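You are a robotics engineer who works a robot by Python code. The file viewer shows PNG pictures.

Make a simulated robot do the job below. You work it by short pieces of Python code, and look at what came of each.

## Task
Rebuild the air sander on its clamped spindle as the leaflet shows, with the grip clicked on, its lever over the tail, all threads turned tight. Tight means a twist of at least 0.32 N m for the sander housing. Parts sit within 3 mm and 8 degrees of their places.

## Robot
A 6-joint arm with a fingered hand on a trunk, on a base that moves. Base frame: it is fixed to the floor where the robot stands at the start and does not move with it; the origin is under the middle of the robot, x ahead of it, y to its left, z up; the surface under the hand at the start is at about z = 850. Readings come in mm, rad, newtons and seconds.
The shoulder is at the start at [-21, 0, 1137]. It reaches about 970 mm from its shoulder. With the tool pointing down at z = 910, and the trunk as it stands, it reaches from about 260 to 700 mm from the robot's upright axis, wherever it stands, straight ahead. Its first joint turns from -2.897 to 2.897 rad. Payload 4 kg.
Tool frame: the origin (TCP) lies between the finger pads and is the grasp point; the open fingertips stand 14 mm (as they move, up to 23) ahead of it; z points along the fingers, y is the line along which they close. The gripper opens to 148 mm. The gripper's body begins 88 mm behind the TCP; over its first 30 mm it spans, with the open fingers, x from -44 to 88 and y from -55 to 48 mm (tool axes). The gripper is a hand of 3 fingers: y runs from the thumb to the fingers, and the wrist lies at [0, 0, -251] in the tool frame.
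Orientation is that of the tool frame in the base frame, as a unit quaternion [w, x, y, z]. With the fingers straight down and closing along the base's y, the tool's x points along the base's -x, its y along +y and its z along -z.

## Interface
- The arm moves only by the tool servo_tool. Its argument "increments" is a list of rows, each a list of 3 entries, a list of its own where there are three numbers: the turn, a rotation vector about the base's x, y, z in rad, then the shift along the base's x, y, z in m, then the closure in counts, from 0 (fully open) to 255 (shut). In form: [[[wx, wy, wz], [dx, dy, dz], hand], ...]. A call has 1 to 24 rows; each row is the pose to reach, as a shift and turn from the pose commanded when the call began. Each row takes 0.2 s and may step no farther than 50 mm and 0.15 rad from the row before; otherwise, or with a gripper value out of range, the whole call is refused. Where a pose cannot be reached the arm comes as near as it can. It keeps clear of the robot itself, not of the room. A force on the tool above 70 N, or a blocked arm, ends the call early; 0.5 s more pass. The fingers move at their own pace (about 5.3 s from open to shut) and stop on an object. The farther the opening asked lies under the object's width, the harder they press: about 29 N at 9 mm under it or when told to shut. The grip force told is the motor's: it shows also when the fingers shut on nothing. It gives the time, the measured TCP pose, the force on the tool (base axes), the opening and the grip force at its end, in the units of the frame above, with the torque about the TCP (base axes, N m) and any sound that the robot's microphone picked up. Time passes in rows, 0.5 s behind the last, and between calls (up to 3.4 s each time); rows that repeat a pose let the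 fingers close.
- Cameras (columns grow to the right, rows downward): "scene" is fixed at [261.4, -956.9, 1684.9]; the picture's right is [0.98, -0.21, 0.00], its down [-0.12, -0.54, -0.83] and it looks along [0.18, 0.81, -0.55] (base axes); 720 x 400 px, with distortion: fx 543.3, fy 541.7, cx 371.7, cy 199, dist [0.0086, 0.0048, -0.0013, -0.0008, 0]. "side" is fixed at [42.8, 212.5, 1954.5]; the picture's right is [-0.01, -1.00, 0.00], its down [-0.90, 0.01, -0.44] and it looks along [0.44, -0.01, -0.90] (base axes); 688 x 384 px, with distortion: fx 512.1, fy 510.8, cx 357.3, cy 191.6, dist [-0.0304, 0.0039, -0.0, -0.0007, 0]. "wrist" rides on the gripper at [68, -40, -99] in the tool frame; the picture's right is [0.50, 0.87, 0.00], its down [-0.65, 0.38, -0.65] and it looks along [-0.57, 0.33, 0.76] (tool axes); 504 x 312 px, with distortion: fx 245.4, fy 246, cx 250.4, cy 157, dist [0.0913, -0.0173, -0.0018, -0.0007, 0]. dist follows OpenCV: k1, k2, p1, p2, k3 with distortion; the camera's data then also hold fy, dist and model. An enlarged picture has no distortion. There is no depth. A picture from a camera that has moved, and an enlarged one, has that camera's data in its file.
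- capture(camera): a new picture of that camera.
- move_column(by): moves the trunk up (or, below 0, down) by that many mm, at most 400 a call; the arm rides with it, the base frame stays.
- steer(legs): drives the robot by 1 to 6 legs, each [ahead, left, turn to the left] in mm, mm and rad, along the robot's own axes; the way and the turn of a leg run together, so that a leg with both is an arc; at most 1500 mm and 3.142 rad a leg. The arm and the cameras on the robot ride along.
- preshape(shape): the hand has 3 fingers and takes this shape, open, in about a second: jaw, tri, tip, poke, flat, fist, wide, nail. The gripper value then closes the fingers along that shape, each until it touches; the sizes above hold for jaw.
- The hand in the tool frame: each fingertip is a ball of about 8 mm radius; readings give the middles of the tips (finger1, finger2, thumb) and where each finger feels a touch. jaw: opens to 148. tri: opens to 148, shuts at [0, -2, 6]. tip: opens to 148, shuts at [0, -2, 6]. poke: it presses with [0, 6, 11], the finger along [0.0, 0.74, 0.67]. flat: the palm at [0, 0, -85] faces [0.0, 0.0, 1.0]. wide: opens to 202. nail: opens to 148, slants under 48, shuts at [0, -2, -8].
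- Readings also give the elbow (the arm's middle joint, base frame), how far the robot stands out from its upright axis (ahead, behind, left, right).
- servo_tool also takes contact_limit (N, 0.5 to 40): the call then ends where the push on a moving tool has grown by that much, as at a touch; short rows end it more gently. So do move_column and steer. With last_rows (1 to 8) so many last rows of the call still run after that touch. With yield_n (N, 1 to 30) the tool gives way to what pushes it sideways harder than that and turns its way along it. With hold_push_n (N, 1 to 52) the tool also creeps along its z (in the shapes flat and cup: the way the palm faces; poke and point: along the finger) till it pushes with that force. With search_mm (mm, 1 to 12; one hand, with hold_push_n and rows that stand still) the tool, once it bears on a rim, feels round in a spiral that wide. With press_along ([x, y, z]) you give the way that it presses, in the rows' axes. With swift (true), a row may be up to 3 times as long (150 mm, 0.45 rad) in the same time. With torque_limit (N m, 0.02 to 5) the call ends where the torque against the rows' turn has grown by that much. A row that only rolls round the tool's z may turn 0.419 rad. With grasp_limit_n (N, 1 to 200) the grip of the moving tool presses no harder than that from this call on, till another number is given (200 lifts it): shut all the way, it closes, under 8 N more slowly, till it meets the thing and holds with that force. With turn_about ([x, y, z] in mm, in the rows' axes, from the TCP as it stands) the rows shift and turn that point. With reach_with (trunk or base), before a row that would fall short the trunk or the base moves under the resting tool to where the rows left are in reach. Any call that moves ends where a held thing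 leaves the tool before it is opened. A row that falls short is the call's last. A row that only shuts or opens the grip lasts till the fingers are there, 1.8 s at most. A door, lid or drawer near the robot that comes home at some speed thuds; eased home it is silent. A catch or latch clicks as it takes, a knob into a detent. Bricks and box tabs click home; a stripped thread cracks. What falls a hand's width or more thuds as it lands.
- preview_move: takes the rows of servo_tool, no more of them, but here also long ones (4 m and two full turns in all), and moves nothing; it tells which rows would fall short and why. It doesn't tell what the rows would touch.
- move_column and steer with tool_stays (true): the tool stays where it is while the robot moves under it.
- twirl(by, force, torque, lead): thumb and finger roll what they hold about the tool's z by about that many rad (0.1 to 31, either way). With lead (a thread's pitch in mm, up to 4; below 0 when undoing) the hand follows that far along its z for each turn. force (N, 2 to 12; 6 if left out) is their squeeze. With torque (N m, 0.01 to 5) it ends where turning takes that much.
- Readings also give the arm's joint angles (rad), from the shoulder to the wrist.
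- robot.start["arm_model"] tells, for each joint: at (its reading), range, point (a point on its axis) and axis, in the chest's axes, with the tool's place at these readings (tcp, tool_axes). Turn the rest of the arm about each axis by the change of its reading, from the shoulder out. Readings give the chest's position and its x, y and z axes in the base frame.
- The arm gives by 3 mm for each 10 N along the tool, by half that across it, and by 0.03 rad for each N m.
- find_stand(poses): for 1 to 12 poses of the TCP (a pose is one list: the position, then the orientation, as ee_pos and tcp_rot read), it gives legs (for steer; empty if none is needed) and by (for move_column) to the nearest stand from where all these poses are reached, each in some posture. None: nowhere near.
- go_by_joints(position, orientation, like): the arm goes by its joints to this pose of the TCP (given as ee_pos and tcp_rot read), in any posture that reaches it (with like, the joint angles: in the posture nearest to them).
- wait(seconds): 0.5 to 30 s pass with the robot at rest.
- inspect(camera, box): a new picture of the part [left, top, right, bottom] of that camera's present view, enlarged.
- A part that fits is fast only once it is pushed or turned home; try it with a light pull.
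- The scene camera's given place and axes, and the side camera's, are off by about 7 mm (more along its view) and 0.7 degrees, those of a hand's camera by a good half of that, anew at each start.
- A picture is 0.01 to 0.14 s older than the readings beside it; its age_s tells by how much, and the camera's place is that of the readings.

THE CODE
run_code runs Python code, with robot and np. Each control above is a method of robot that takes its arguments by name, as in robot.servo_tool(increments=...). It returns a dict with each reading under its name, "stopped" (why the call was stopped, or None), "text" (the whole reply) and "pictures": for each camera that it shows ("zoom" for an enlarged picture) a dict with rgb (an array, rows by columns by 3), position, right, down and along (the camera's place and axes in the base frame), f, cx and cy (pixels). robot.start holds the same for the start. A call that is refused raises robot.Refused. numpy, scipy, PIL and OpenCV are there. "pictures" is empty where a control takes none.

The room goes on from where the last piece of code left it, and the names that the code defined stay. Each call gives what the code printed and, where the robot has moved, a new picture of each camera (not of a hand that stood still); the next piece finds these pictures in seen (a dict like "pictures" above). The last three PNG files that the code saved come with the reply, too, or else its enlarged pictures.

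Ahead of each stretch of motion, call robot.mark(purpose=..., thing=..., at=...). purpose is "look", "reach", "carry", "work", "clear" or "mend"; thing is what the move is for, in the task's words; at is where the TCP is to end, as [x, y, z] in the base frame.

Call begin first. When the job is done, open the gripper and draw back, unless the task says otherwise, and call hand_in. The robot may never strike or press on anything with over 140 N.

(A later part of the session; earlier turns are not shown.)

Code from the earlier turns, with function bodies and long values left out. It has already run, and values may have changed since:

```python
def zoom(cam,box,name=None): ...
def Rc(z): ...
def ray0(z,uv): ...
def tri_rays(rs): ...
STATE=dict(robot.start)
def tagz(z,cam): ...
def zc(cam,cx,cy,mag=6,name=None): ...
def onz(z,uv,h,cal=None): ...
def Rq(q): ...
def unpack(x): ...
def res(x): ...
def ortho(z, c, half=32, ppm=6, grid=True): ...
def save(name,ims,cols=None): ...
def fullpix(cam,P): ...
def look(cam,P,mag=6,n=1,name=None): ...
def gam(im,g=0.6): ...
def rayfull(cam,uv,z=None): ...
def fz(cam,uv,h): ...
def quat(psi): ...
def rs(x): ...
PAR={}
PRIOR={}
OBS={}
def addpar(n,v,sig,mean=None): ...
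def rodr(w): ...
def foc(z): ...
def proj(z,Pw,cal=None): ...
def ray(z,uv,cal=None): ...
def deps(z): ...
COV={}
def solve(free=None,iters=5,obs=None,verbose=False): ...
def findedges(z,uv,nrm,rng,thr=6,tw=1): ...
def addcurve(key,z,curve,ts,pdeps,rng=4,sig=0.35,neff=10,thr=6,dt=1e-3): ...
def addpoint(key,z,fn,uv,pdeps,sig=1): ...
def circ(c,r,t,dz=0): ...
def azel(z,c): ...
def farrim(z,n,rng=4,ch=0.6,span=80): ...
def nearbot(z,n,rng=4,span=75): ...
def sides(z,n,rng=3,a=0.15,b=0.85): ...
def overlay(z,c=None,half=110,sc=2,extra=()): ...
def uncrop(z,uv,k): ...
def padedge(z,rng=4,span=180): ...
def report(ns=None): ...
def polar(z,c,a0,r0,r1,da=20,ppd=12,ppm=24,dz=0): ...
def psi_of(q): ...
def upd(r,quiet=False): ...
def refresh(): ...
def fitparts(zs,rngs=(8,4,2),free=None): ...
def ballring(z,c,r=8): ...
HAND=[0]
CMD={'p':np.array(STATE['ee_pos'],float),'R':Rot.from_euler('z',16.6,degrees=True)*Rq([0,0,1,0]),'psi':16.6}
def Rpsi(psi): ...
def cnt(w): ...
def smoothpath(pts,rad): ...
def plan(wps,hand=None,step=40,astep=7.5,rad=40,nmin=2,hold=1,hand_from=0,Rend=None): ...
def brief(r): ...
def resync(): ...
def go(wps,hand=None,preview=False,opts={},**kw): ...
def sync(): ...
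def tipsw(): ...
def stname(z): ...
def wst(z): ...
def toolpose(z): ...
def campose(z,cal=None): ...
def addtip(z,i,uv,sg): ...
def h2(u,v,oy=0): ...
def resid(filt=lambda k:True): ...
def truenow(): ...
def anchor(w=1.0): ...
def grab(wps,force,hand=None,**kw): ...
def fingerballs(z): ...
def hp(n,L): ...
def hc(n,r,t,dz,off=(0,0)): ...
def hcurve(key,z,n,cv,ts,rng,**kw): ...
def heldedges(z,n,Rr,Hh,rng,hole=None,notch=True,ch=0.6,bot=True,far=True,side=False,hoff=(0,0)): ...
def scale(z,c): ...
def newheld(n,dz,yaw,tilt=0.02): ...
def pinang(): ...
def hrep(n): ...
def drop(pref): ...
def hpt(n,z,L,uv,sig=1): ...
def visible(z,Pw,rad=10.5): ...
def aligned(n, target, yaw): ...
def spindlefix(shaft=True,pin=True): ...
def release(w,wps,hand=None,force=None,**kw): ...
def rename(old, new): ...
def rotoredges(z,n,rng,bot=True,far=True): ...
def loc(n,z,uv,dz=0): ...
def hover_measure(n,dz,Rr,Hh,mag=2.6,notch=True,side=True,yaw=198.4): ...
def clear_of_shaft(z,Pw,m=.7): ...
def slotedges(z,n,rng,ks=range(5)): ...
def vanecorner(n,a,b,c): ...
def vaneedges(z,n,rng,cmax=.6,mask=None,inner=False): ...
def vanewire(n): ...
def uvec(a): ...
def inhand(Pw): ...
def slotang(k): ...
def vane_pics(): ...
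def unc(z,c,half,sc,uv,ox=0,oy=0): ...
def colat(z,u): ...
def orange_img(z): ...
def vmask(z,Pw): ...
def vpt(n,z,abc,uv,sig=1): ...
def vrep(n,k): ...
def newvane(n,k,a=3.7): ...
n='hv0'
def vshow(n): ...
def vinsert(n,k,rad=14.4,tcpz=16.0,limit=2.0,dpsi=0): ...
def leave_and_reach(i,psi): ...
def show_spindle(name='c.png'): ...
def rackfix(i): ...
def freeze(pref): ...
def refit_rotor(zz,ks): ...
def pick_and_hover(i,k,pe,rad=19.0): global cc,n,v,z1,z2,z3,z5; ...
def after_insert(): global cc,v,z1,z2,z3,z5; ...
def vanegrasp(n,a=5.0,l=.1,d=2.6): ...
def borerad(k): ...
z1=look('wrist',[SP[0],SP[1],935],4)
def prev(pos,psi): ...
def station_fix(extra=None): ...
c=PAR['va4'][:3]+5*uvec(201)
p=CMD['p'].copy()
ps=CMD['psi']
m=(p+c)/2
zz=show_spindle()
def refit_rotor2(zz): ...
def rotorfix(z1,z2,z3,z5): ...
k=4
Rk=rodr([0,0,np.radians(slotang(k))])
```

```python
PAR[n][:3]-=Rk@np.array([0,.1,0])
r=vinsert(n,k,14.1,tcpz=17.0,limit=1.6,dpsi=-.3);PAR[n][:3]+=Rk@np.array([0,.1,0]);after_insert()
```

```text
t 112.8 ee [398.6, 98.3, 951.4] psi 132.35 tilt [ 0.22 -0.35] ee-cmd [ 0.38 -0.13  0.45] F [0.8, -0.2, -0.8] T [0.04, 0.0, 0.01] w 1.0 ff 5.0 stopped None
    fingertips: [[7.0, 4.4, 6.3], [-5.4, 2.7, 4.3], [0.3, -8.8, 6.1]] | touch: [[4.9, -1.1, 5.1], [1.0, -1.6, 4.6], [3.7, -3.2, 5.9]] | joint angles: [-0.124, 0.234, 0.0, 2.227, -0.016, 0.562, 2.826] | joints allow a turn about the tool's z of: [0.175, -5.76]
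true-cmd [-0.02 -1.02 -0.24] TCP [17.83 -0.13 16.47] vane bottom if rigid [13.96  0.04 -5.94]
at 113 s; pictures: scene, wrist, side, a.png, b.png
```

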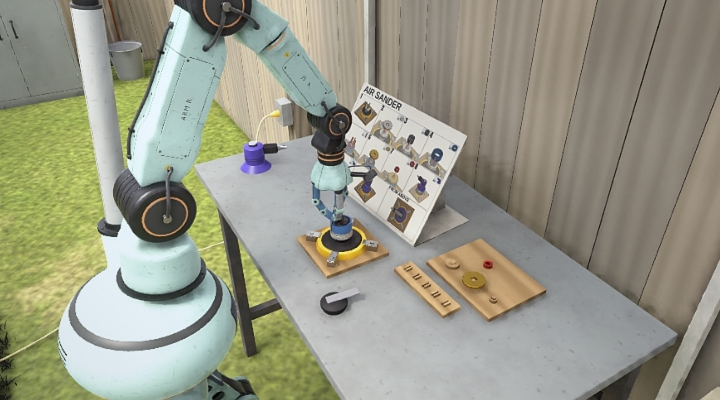

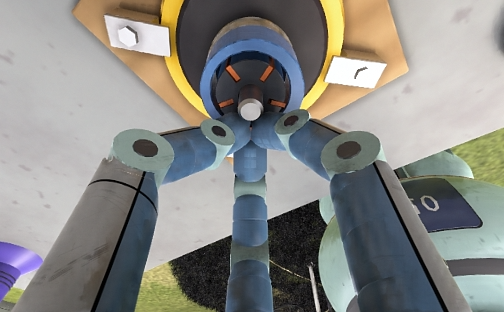

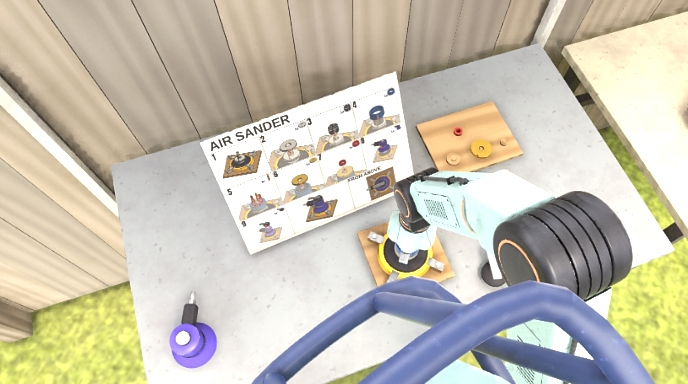

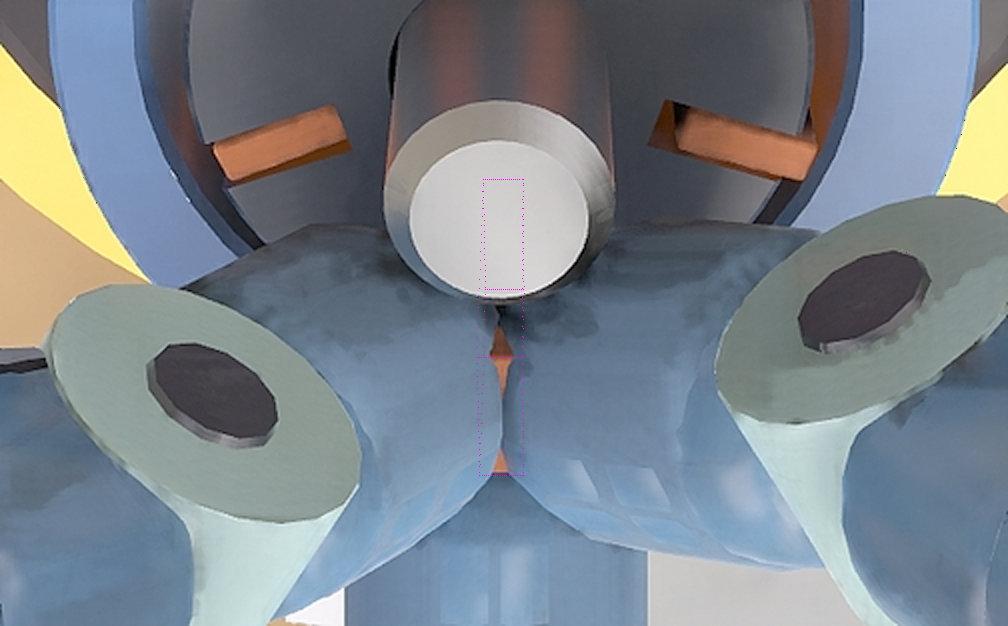

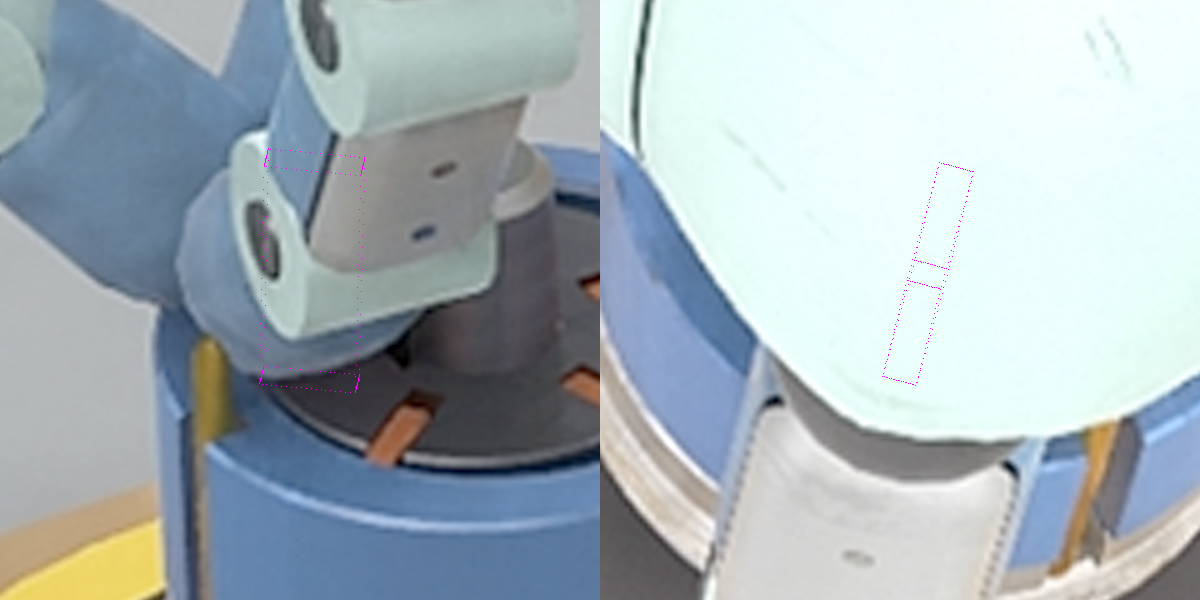

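```python
drop('hv')
p=CMD['p'].copy();ps=CMD['psi']
robot.mark(purpose='clear',thing='fifth vane',at=[float(p[0]),float(p[1]),978])
r=release(14,[[p[0],p[1],978,ps]],step=20,hold=0)
c=PAR['gold']
robot.mark(purpose='reach',thing='rear end plate (gold) of the air sander',at=[float(c[0]),float(c[1]),880])
r=go([[500,-10,1000,-170],[c[0]-10,c[1],955,-90],[c[0],c[1],930,-90],[c[0],c[1],905,-90]],cnt(68),rad=[60,40,10],step=36,astep=8.3)
refresh()
zs=[('gold',look('wrist',PAR['gold'][:3]-[0,0,3],2.8))];fitparts(zs,(5,3,1.5),free=[wst(zs[0][1])])
print('true-cmd',truenow()[0]-CMD['p'],PAR['gold'])
save('a.png',overlay(zs[0][1]));zz=show_spindle()
```

```text
t 114.9 ee [397.6, 97.8, 978.4] psi 132.35 tilt [ 0.22 -0.35] ee-cmd [-0.62 -0.63  0.4 ] F [-0.2, 0.1, 1.0] T [0.03, 0.0, -0.01] w 13.2 ff 0.1 stopped None
    fingertips: [[13.4, 8.8, 5.9], [-13.3, 6.7, 5.8], [-0.2, -15.6, 6.4]] | joint angles: [-0.126, 0.175, 0.0, 2.211, -0.014, 0.639, 2.827] | joints allow a turn about the tool's z of: [0.175, -5.76]
t 119.4 ee [678.6, -110.4, 904.7] psi -90.16 tilt [-0.08  0.08] ee-cmd [-0.61  0.76 -0.3 ] F [-0.2, -0.3, 0.4] T [-0.02, -0.04, -0.05] w 67.5 ff 0.0 stopped None
    fingertips: [[35.9, 21.2, 5.7], [-36.2, 20.8, 6.3], [-0.3, -41.6, 6.5]] | joint angles: [0.38, 0.836, 0.0, 1.237, 0.052, 0.955, -0.115] | joints allow a turn about the tool's z of: [2.967, -2.793]
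true-cmd [-1.68  0.98  0.31] [ 679.21 -111.16  876.98   26.09    6.06]
at 119 s; pictures: scene, wrist, side, a.png, c.png
```

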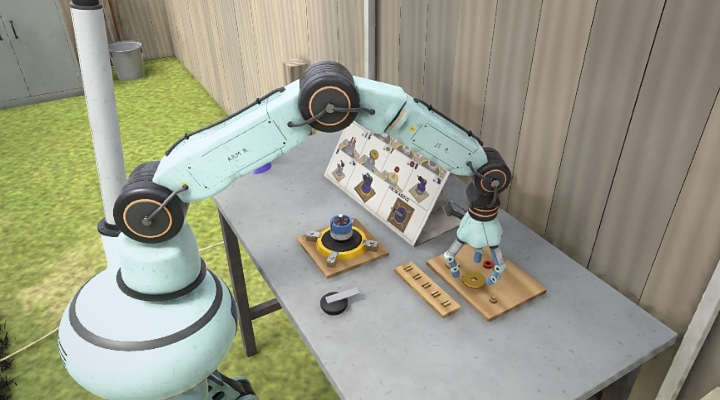

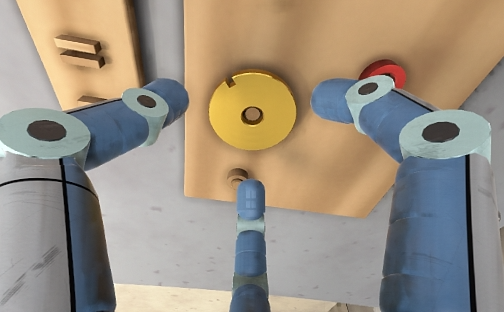

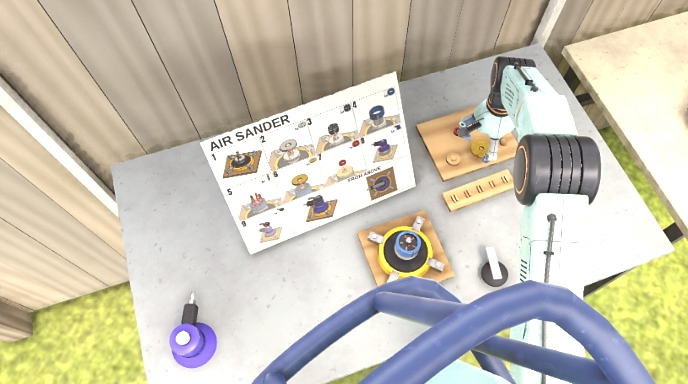

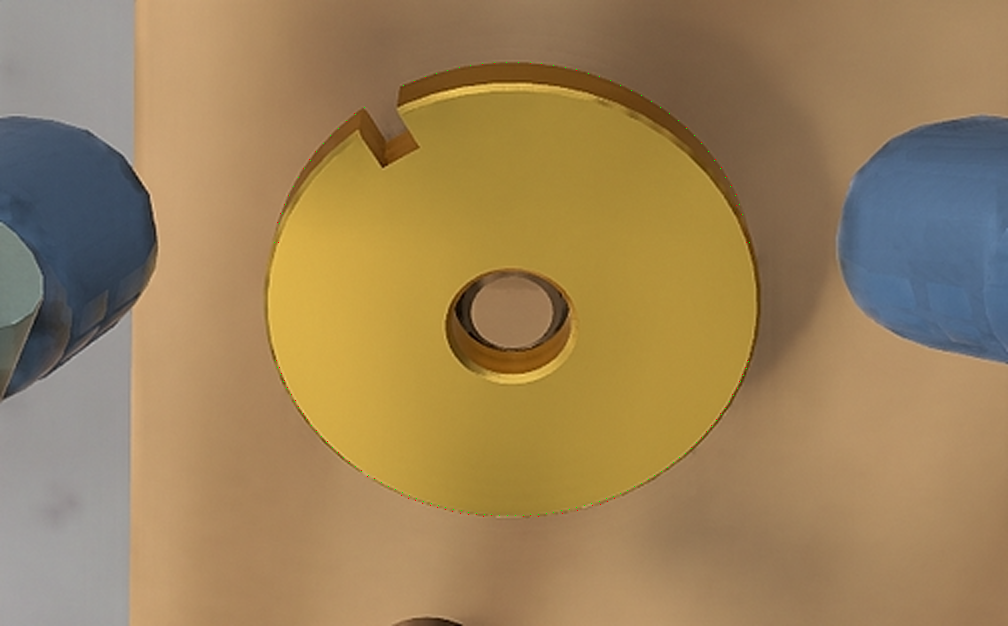

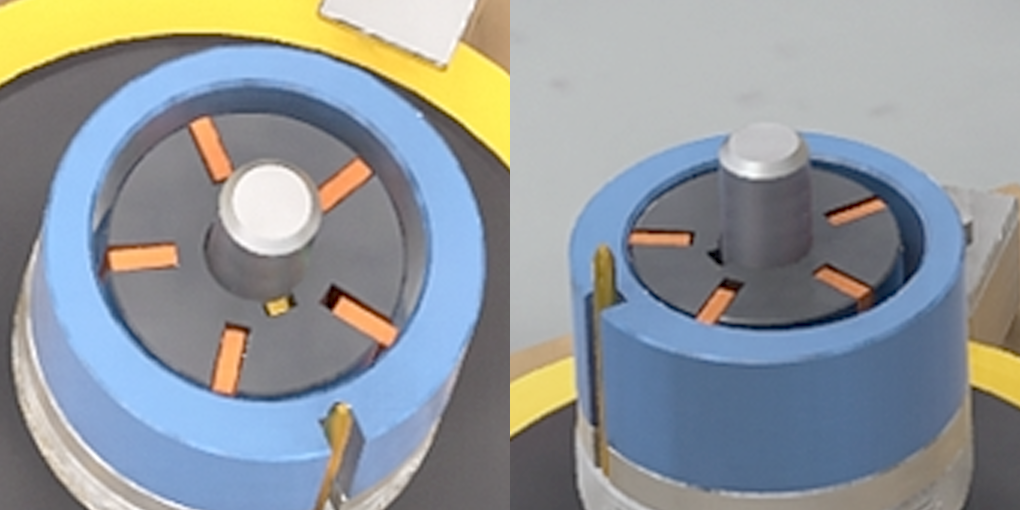

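```python
anchor(.7);c=PAR['gold']
r=grab([[c[0],c[1],879.7,-90]],11,cnt(62),step=12)
assert r['grip_width']>44 and r['finger_force']>7
SP=PAR['shaft'][:2].copy()
robot.mark(purpose='carry',thing='rear end plate (gold) onto the spindle',at=[float(SP[0]),float(SP[1]),944])
p=CMD['p'];pe=-90+198.4-149.8
r=go([[p[0],p[1],925,-90],[550,-20,1000,-65],[SP[0],SP[1],1000,pe],[SP[0],SP[1],966,pe]],rad=[35,80,25],step=34)
refresh()
n='h_gold';z1,z2,z3=hover_measure(n,-2.7,26.07,6.0,side=False)
```

```text
t 121.9 ee [679.6, -112.6, 879.6] psi -90.32 tilt [-0.08  0.08] ee-cmd [ 0.39 -1.44 -0.1 ] F [-1.3, -0.4, -0.2] T [0.01, -0.01, -0.01] w 48.4 ff 11.2 stopped None
    mean force: [0.16, -0.13, 0.16] | fingertips: [[28.0, 16.0, 6.0], [-26.9, 15.6, 4.8], [-0.4, -30.8, 6.2]] | touch: [[22.8, 12.8, 6.2], [-22.5, 12.7, 4.7], [0.6, -26.7, 6.3]] | joint angles: [0.38, 0.883, 0.0, 1.225, 0.052, 0.92, -0.117] | joints allow a turn about the tool's z of: [3.142, -2.793]
t 125.3 ee [416.5, 91.1, 966.2] psi -42.09 tilt [-0.32  0.12] ee-cmd [ 1.08 -0.78  0.2 ] F [0.8, 0.2, 0.1] T [-0.02, 0.0, 0.0] w 48.4 ff 11.1 stopped None
    fingertips: [[28.0, 16.0, 6.0], [-26.9, 15.6, 4.8], [-0.4, -30.8, 6.2]] | touch: [[23.8, 13.0, 5.6], [-21.5, 13.2, 4.4], [0.1, -25.7, 6.1]] | joint angles: [-0.096, 0.225, 0.0, 2.178, -0.028, 0.616, -0.431] | joints allow a turn about the tool's z of: [3.316, -2.443]
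h_gold centre [415.83  91.16 963.82] tilt(rotvec deg) [-0.16 -0.42] yaw 197.64 sd [0.11 0.11 0.12] [0.12 0.18 0.18] 
  rel TCP [-0.79  0.86 -2.05] rel shaft [ 0.34 -0.75 13.36] pin ang 198.41 true TCP [416.62  90.3  965.86] true-cmd [ 1.2  -1.58 -0.14] tool tilt [-0.15 -0.3  -0.73]
('pad', 252) 104 rms 0.47 med -0.21; ('pin_side-1', 252) 15 rms 5.79 med -6.37; ('pin_side1', 252) 20 rms 0.55 med 0.51; ('h_gold_far', 250) 69 rms 0.46 med 0.09; ('h_gold_bot', 250) 36 rms 0.40 med 0.17; ('h_gold_n-1', 250) 12 rms 2.98 med 2.99; ('h_gold_n1', 250) 12 rms 1.35 med -1.34; ('h_gold_n0', 250) 10 rms 0.74 med -0.70; ('h_gold_far', 251) 40 rms 0.62 med 0.10; ('h_gold_bot', 251) 36 rms 0.74 med 0.40;
at 125 s; pictures: scene, wrist, side, a.png, c.png
```

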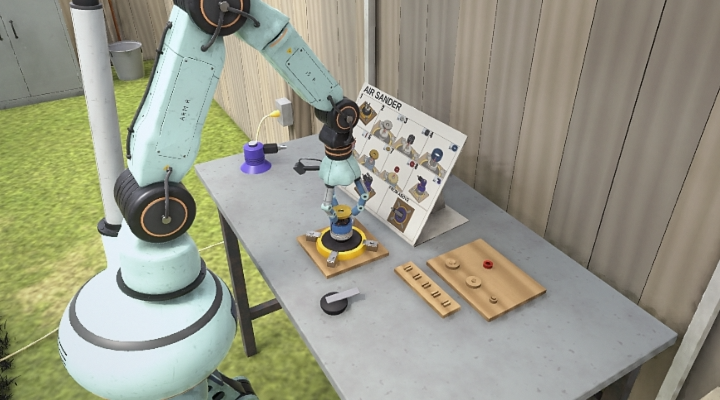

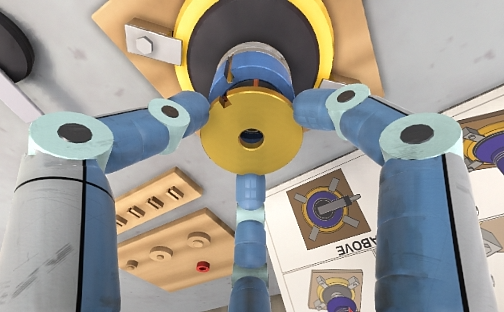

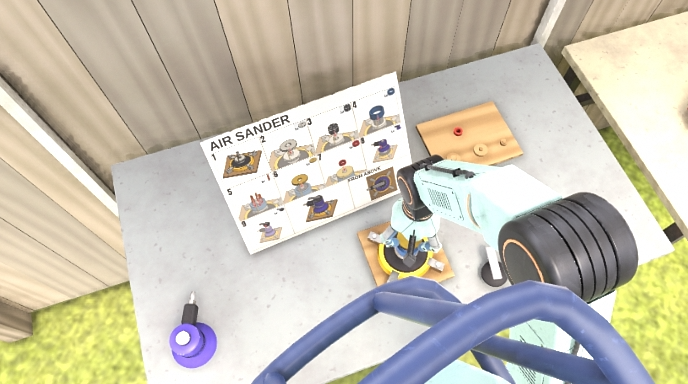

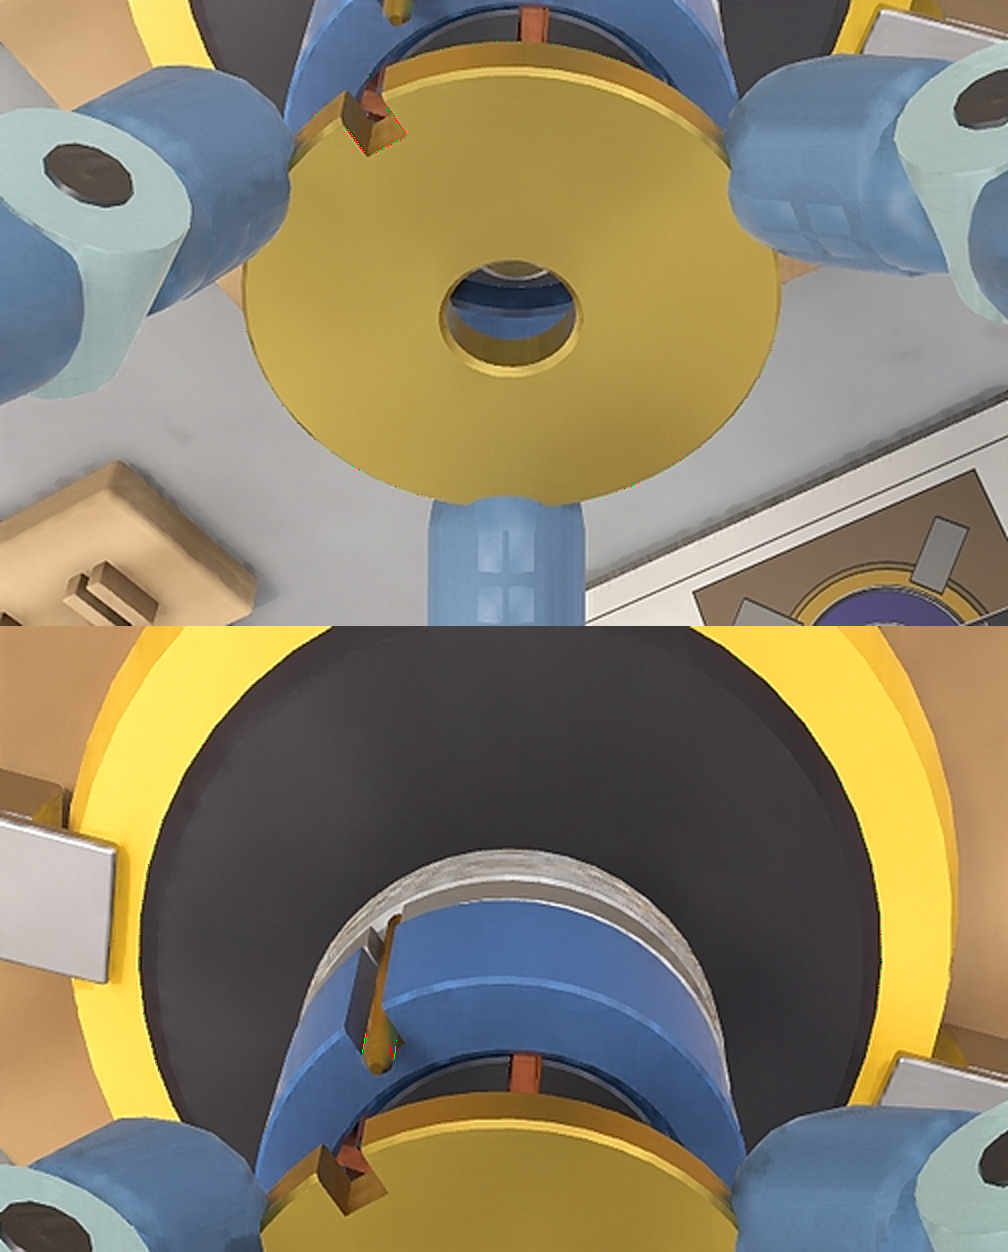

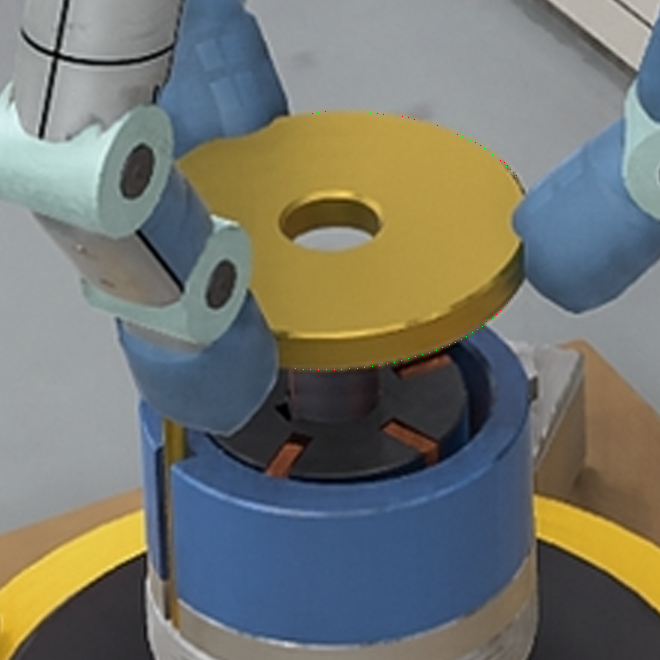

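```python
OBS.pop(('pin_side-1',z2['id']),None);drop('h_gold_n')
hpt(n,z1,(22,2.1,0),h2(368,157),.5);hpt(n,z1,(22,-2.1,0),h2(407,134),.5)
addpoint('pintop',z1,lambda:PAR['pin'][:3],h2(396,20),['pin'],.7)
solve(iters=3,free=[n,wst(z1)]);hrep(n)
SP=PAR['shaft'][:2].copy()
q=aligned(n,[SP[0],SP[1],PAR['bs'][2]+6],pinang());print(q)
assert np.linalg.norm(q[:2]-CMD['p'][:2])<2 and abs(q[3]-CMD['psi'])<2
r=go([[q[0],q[1],CMD['p'][2]-3,q[3]],[q[0],q[1],q[2]-1.5,q[3]]],step=3.5,rad=1,opts=dict(contact_limit=6),hold=2)
refresh()
z1=look('wrist',[SP[0],SP[1],938],2.6);z3=look('scene',[SP[0],SP[1],930],6)
save('a.png',[overlay(z1),overlay(z3,np.array([SP[0],SP[1],930]),100,3)],1)
```

```text
h_gold centre [415.83  91.11 963.84] tilt(rotvec deg) [-0.13 -0.52] yaw 197.39 sd [0.07 0.07 0.07] [0.11 0.19 0.23] 
  rel TCP [-0.78  0.84 -2.08] rel shaft [ 0.35 -0.8  13.38] pin ang 198.41 true TCP [416.61  90.26 965.92] true-cmd [ 1.2  -1.62 -0.08] tool tilt [-0.13 -0.3  -0.69]
[415.08  92.69 943.1  -40.38]
t 127.8 ee [415.8, 91.1, 942.6] psi -40.86 tilt [-0.32  0.12] ee-cmd [ 0.72 -1.59  1.  ] F [0.0, -0.4, 2.8] T [-0.05, 0.0, -0.01] w 48.4 ff 11.5 stopped None
    mean force: [0.27, -0.07, 2.16] | fingertips: [[27.6, 16.4, 5.8], [-27.0, 14.7, 5.9], [-0.4, -30.8, 6.2]] | touch: [[22.9, 13.0, 5.6], [-21.8, 12.0, 5.4], [-0.2, -25.5, 6.0]] | joint angles: [-0.096, 0.278, 0.0, 2.19, -0.031, 0.552, -0.449] | joints allow a turn about the tool's z of: [3.491, -2.443]
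at 128 s; pictures: scene, wrist, side, a.png
```

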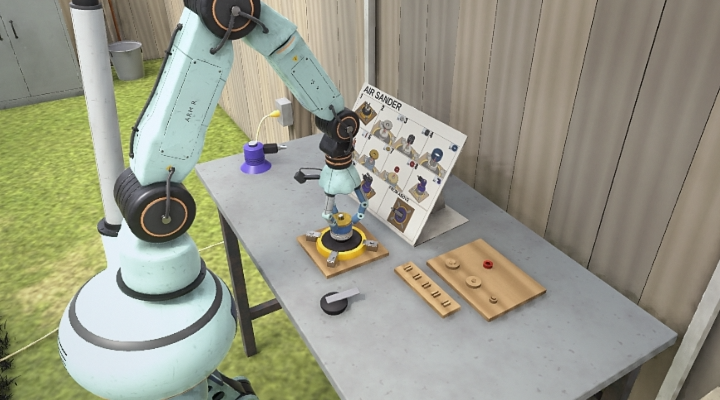

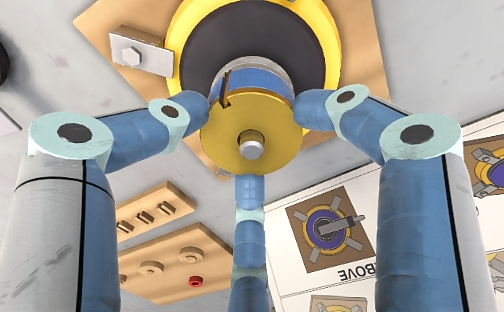

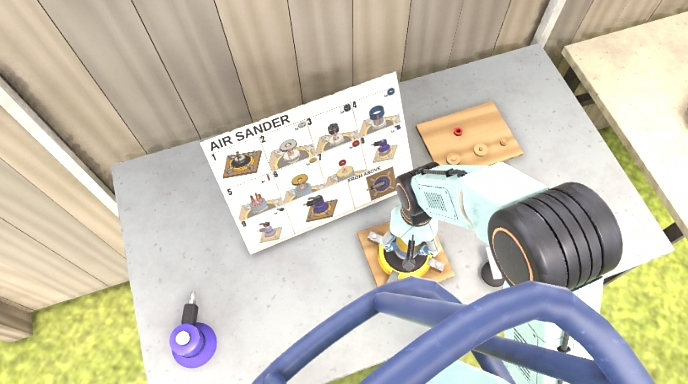

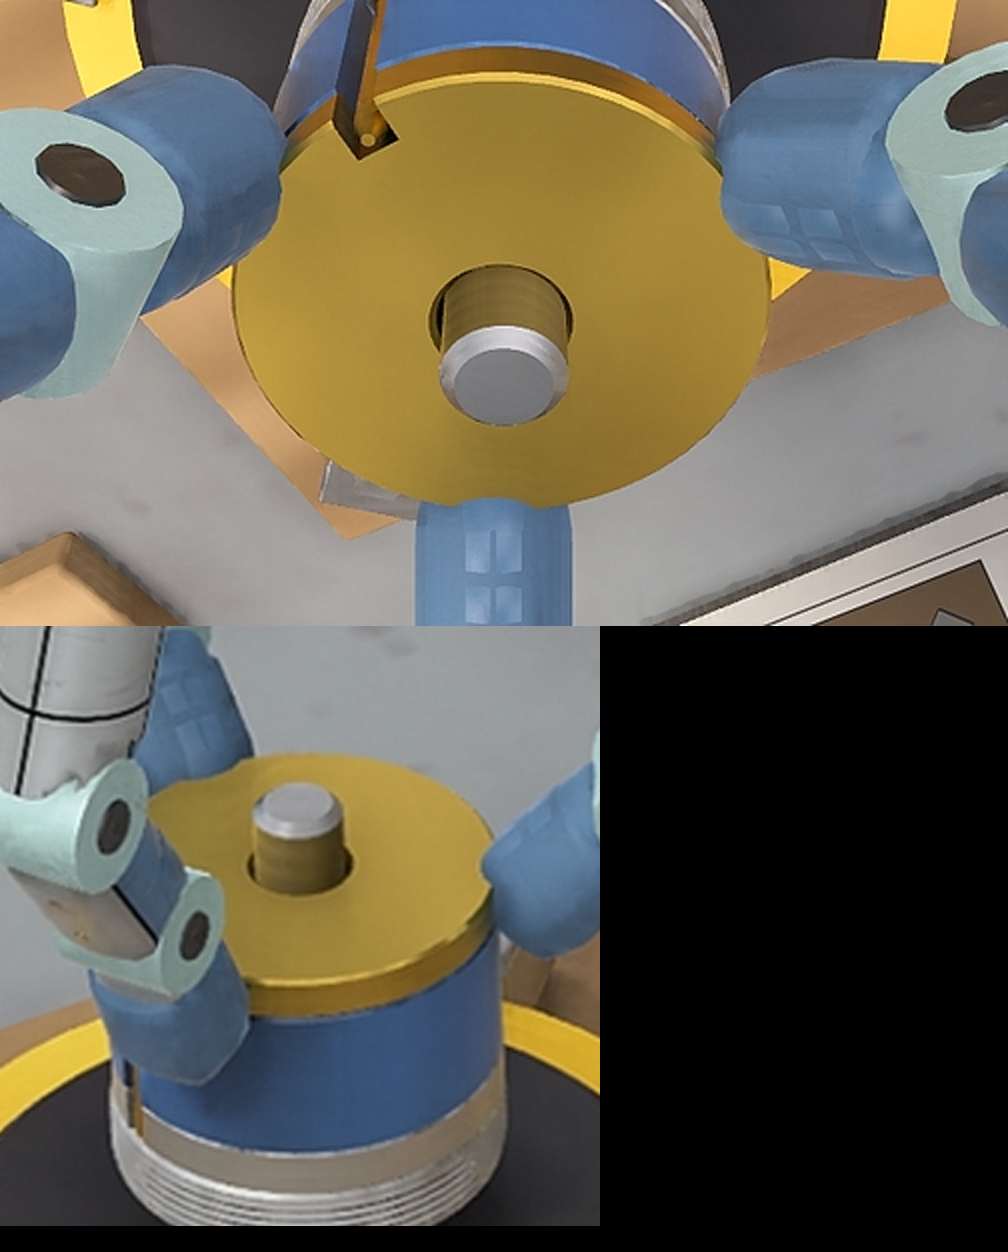

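```python
p=CMD['p'].copy();ps=CMD['psi']
robot.mark(purpose='clear',thing='rear end plate (gold)',at=[float(p[0]),float(p[1]),980])
r=release(60,[[p[0],p[1],980,ps]],step=25,hold=0)
CMD['p']+=np.array([.6,-.8,0]);CMD['psi']-=.5;CMD['R']=Rpsi(CMD['psi']);ps=CMD['psi']
c=PAR['red']
robot.mark(purpose='reach',thing='bearing (red) of the air sander',at=[float(c[0]),float(c[1]),876])
r=go([[550,-15,995,ps],[c[0]-10,c[1],945,ps],[c[0],c[1],920,ps],[c[0],c[1],896,ps]],cnt(34),rad=[70,40,10],step=36)
refresh()
zs=[('red',look('wrist',PAR['red'][:3]-[0,0,3],4))];fitparts(zs,(6,3,1.5),free=[wst(zs[0][1])])
print('true-cmd',truenow()[0]-CMD['p'],PAR['red'])
save('a.png',overlay(zs[0][1]));zz=show_spindle()
addpar('gs',[SP[0],SP[1],941,0,0,np.radians(198.4)],[1,1,1,.02,.02,.1])
for rng in (.8,.4):
    for z in zz: heldedges(z,'gs',26.07,6,max(2,rng*scale(z,PAR['gs'])),notch=False)
    solve(iters=2,free=['gs'])
print('gold',PAR['gs'][:3]-PAR['shaft'][:3],np.degrees(PAR['gs'][3:5]))
```

```text
t 129.8 ee [415.8, 92.5, 979.1] psi -40.86 tilt [-0.36  0.01] ee-cmd [ 0.72 -0.19 -0.9 ] F [-0.2, 0.2, -0.3] T [0.03, -0.02, 0.02] w 59.6 ff 0.0 stopped None
    fingertips: [[33.1, 17.3, 6.0], [-32.7, 19.0, 6.4], [0.3, -36.6, 6.7]] | joint angles: [-0.098, 0.195, 0.0, 2.168, -0.026, 0.653, -0.452] | joints allow a turn about the tool's z of: [3.491, -2.443]
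t 133.1 ee [734.0, -60.9, 896.8] psi -40.86 tilt [-0.36  0.01] ee-cmd [0.05 0.11 0.8 ] F [0.1, -0.6, -0.3] T [-0.02, -0.03, -0.02] w 32.7 ff 0.1 stopped None
    fingertips: [[22.2, 11.7, 5.8], [-21.9, 12.0, 5.2], [-0.1, -24.9, 6.0]] | joint angles: [0.3, 1.021, 0.0, 0.873, 0.037, 1.127, -0.883] | joints allow a turn about the tool's z of: [3.84, -2.094]
true-cmd [ 0.57 -0.12  0.89] [733.95 -61.01 871.2   11.01   8.41]
gold [ 0.01 -0.43 -9.54] [-0.01  0.02]
at 133 s; pictures: scene, wrist, side, a.png, c.png
```

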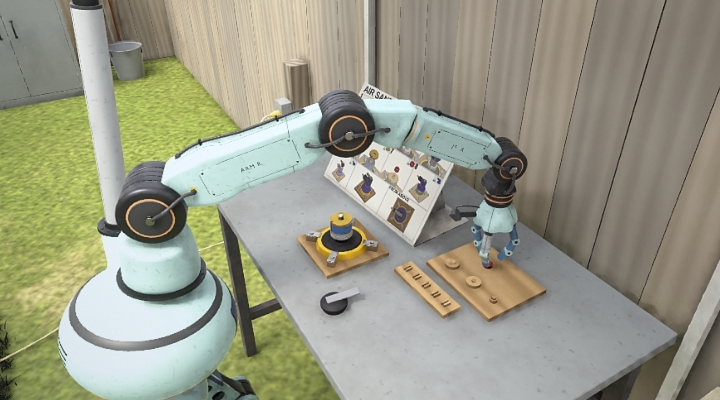

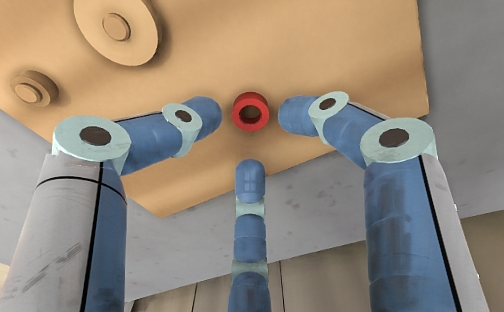

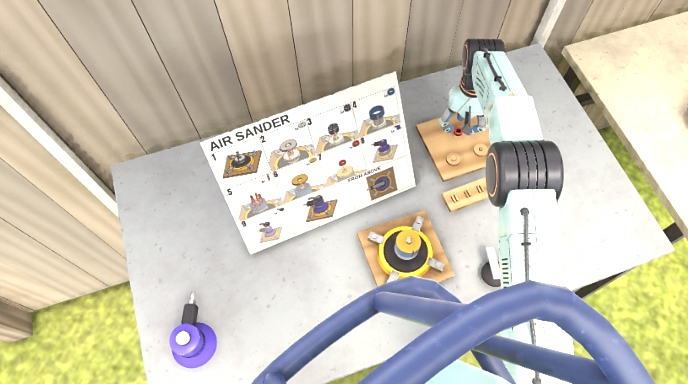

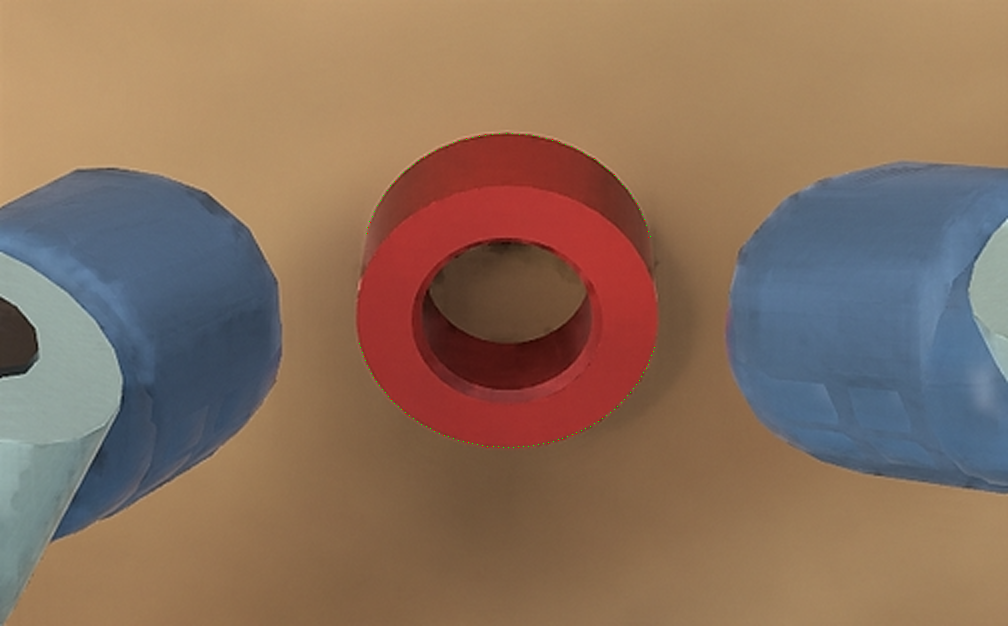

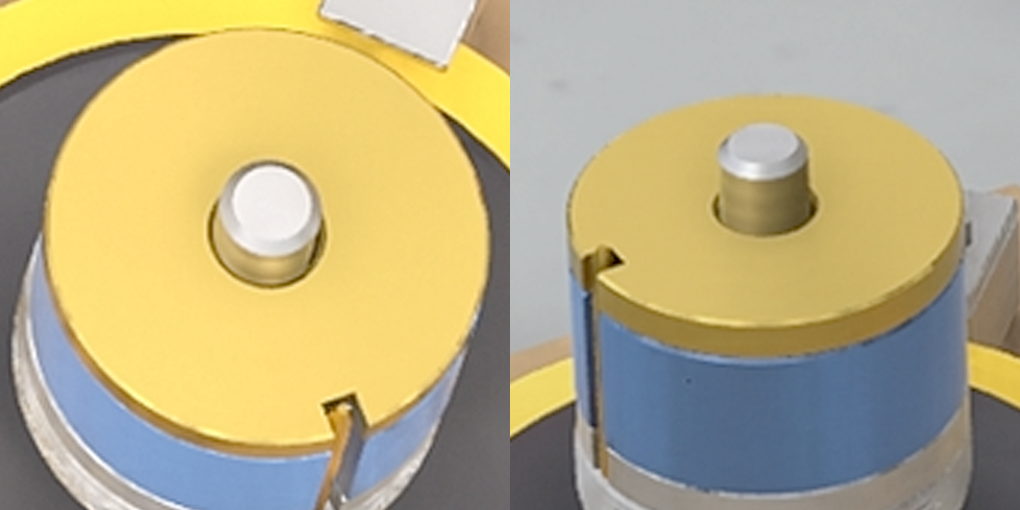

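```python
anchor(.8);c=PAR['red']
r=go([[c[0],c[1],875.5,ps]],cnt(29),step=4,opts=dict(contact_limit=2.0),hold=1)
r=upd(robot.servo_tool(increments=[[[0,0,0],[0,0,0],255]],grasp_limit_n=9),True);HAND[0]=255;brief(r)
refresh()
z1=look('wrist',c[:3]-[0,0,3],4);z3=look('scene',c[:3],6)
save('a.png',[overlay(z1),overlay(z3,c[:3],70,4)],1)
```

```text
t 135.3 ee [734.1, -61.4, 876.2] psi -40.86 tilt [-0.36  0.01] ee-cmd [0. 0. 0.] F [0.8, 0.5, 0.4] T [-0.03, 0.01, 0.03] w 29.9 ff 0.1 stopped stopped in row 9: the force on the tool changed by as much as was asked; the commanded pose now lies on the row's line, as far along as the tool got
    fingertips: [[19.3, 10.7, 5.7], [-19.4, 11.5, 5.6], [-0.2, -23.5, 6.3]] | joint angles: [0.298, 1.045, 0.0, 0.883, 0.037, 1.093, -0.883] | joints allow a turn about the tool's z of: [3.84, -2.094] | stopped in row 9: the force on the tool changed by as much as was asked; the commanded pose now lies on the row's line, as far along as the tool got
t 136.5 ee [735.1, -61.6, 878.3] psi -40.86 tilt [-0.36  0.01] ee-cmd [ 1.  -0.2  2.1] F [0.9, -0.1, 2.1] T [-0.01, -0.01, -0.02] w 19.0 ff 6.0 stopped None
    mean force: [-0.01, -0.04, 0.96] | fingertips: [[13.0, 7.1, 4.7], [-13.6, 8.3, 5.4], [-0.1, -14.4, 4.6]] | touch: [[8.5, 6.2, 8.2], [-9.9, 6.1, 7.9], [-0.2, -10.0, 8.3]] | joint angles: [0.298, 1.044, 0.0, 0.883, 0.037, 1.093, -0.883] | joints allow a turn about the tool's z of: [3.84, -2.094]
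at 136 s; pictures: scene, wrist, side, a.png
```

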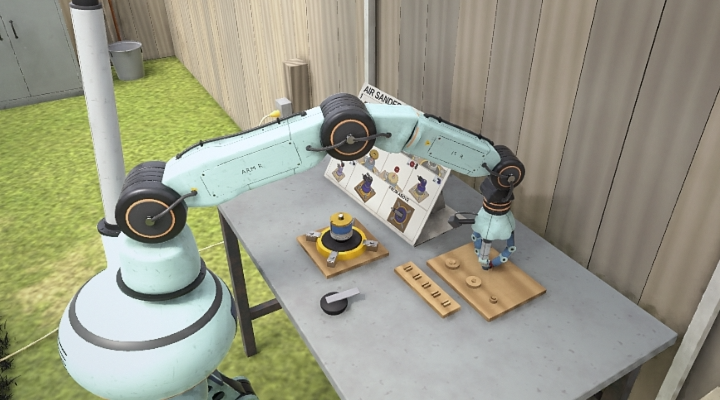

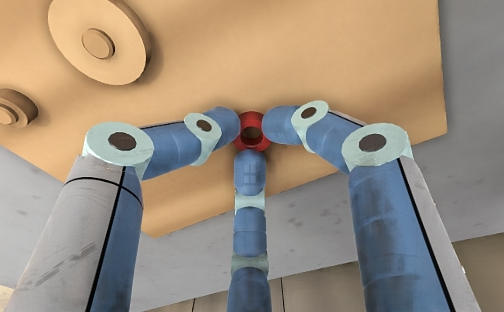

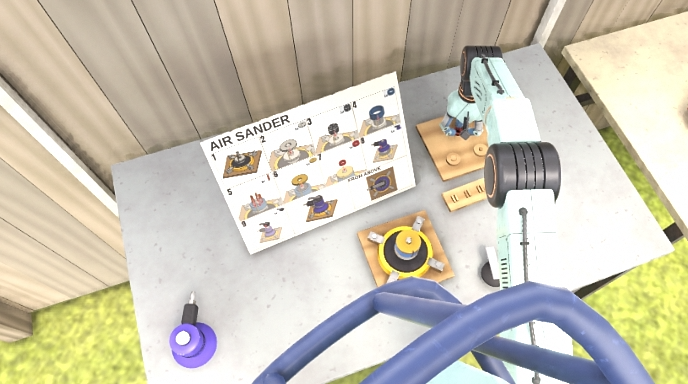

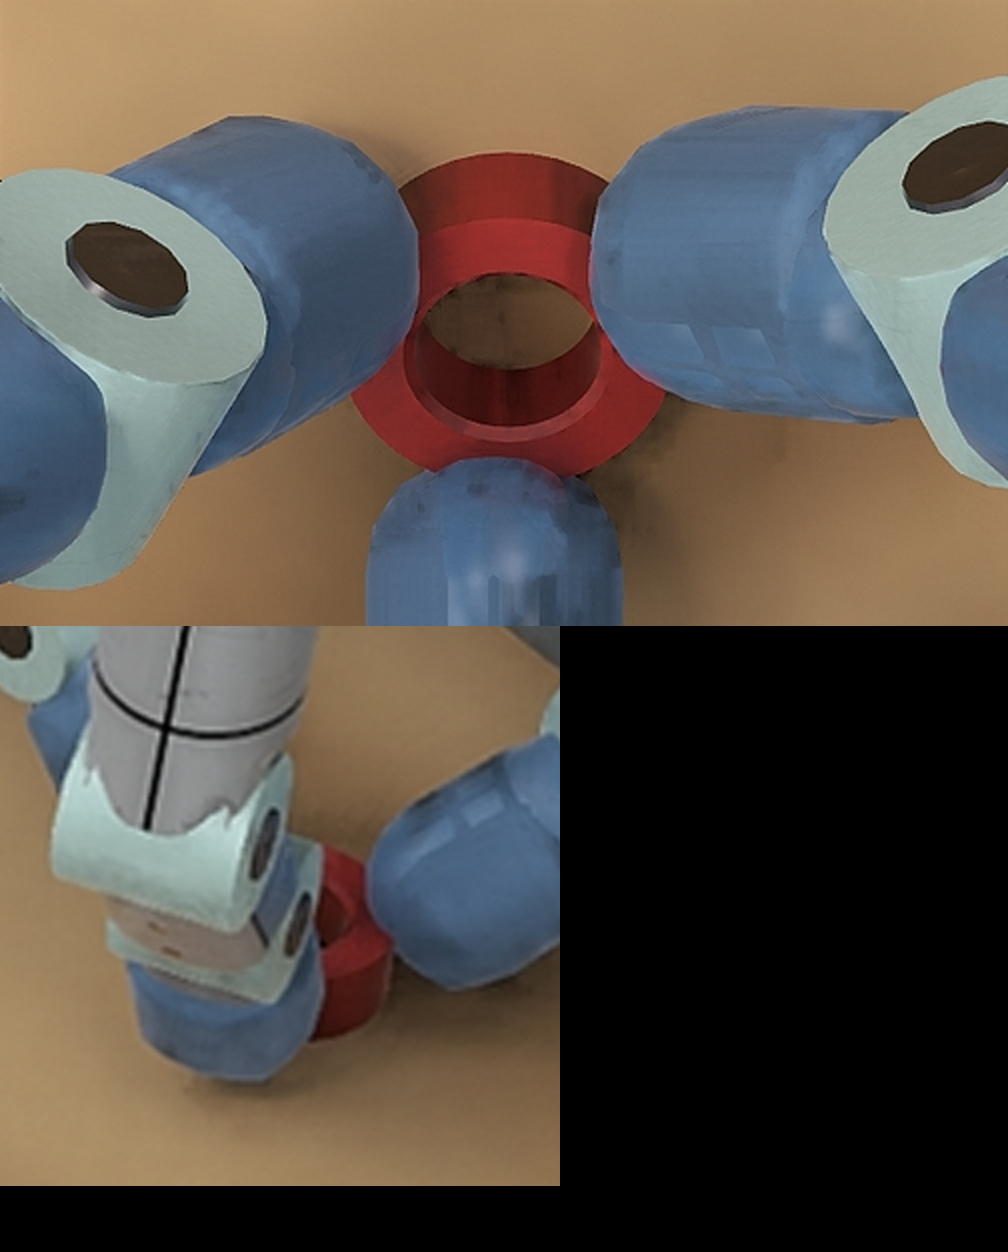

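```python
zp=look('wrist',PAR['peg'],5)
print(PAR['peg'],proj(zp,PAR['peg']))
addpar('redn',list(PAR['red'][:3])+[0,0,0],[.7,.7,.02,1e-4,1e-4,1e-4])
for rng in (1.2,.6,.3):
    heldedges(z1,'redn',11.0,8.4,max(2,rng*scale(z1,PAR['redn'])),notch=False,ch=.2);heldedges(z3,'redn',11.0,8.4,2,notch=False,ch=.2)
    hcurve('_h',z1,'redn',lambda t:hc('redn',6.95,t,0),azel(z1,PAR['redn'])[0]+np.radians(np.linspace(100,260,30)),max(2,min(rng,.5)*scale(z1,PAR['redn'])))
    solve(iters=2,free=['redn',wst(z1)])
print(truenow()[0],COV[wst(z1)],inhand(PAR['redn'][:3]))
save('a.png',[overlay(z1),overlay(z3,c[:3],70,4,extra=[ballring(z3,t) for t in truenow()[0]+np.array(STATE['fingertips'])@truenow()[1].T])],1)
```

```text
[ 700.21 -171.9   873.23] [ 12.7  163.11]
[734.77 -61.43 878.3 ] [0.43 0.11 0.54 0.   0.   0.  ] [0.86 0.74 7.09]
at 136 s; pictures: a.png
```

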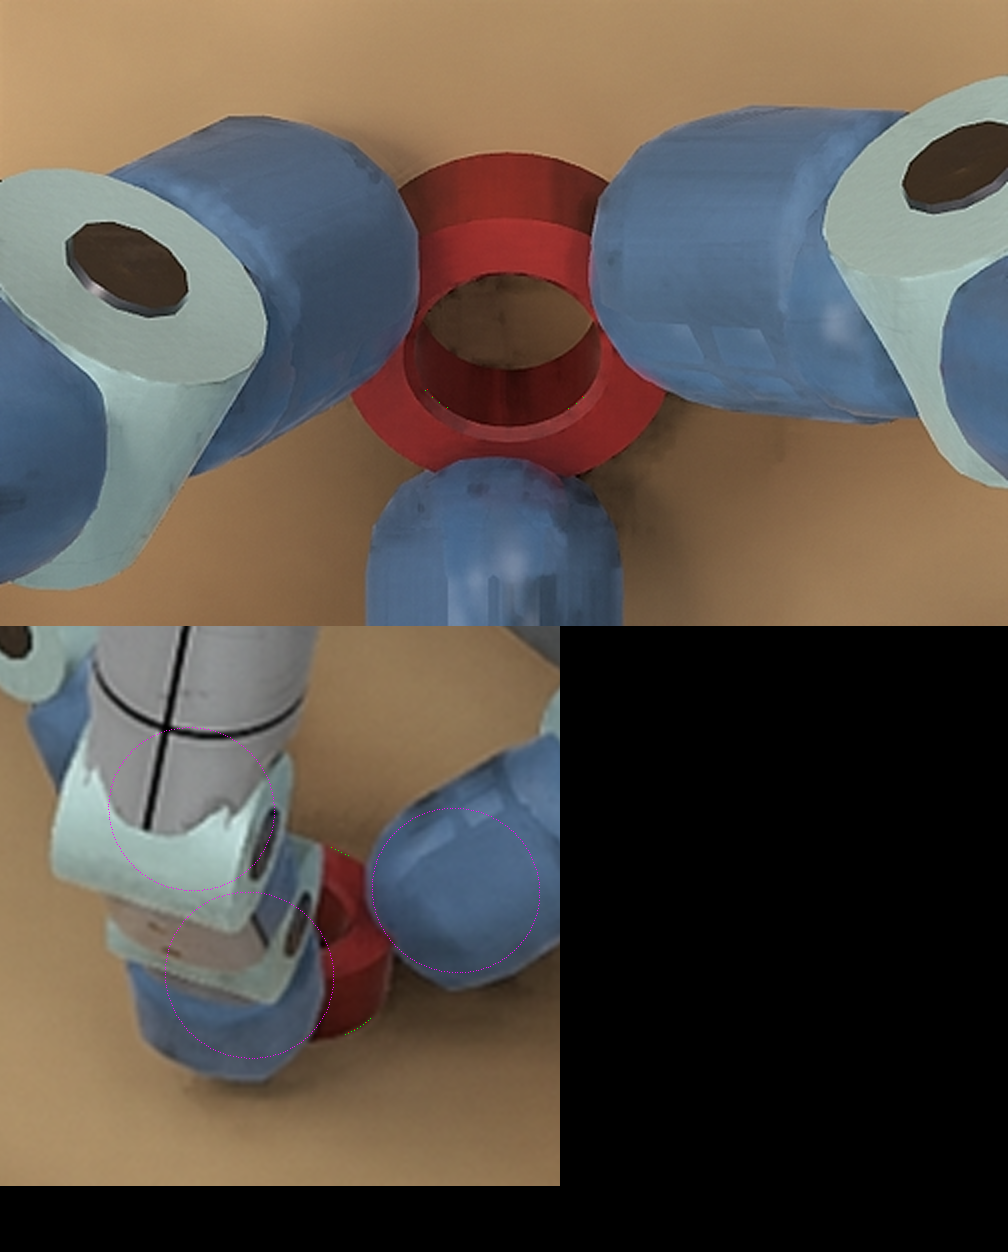

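```python
drop('redn')
Z=[0,0,0]
r=upd(robot.servo_tool(increments=[[Z,Z,cnt(27)]]),True);brief(r)
r=upd(robot.servo_tool(increments=[[Z,Z,cnt(27)]]*4+[[Z,Z,255]],hold_push_n=8,grasp_limit_n=10),True);HAND[0]=255;brief(r)
resync();refresh()
z1=look('wrist',c[:3]-[0,0,3],4);z3=look('scene',c[:3],6)
save('a.png',[overlay(z1),overlay(z3,c[:3],70,4)],1)
```

```text
t 137.6 ee [733.7, -63.0, 877.4] psi -40.86 tilt [-0.36  0.01] ee-cmd [-0.4 -1.6  1.2] F [-0.5, 0.2, 0.6] T [0.0, 0.04, 0.0] w 27.6 ff 0.1 stopped None
    mean force: [0.14, 0.08, 1.32] | fingertips: [[18.3, 10.7, 4.6], [-18.0, 10.6, 4.6], [0.2, -19.7, 5.0]] | joint angles: [0.298, 1.045, 0.0, 0.883, 0.037, 1.093, -0.883] | joints allow a turn about the tool's z of: [3.84, -2.094]
t 139.6 ee [735.9, -61.5, 876.4] psi -40.71 tilt [-0.28  0.23] ee-cmd [ 1.8 -0.1  0.2] F [0.1, 1.1, 5.9] T [-0.01, 0.02, -0.01] w 20.3 ff 10.0 stopped None
    mean force: [0.0, -0.22, 7.12] | fingertips: [[15.0, 8.7, 5.1], [-13.7, 8.4, 5.4], [0.4, -15.3, 4.7]] | touch: [[10.4, 4.6, 6.3], [-8.4, 5.3, 5.6], [0.0, -11.8, 7.9]] | joint angles: [0.298, 1.051, 0.0, 0.876, 0.037, 1.094, -0.883] | joints allow a turn about the tool's z of: [3.84, -2.094]
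at 140 s; pictures: scene, wrist, side, a.png
```

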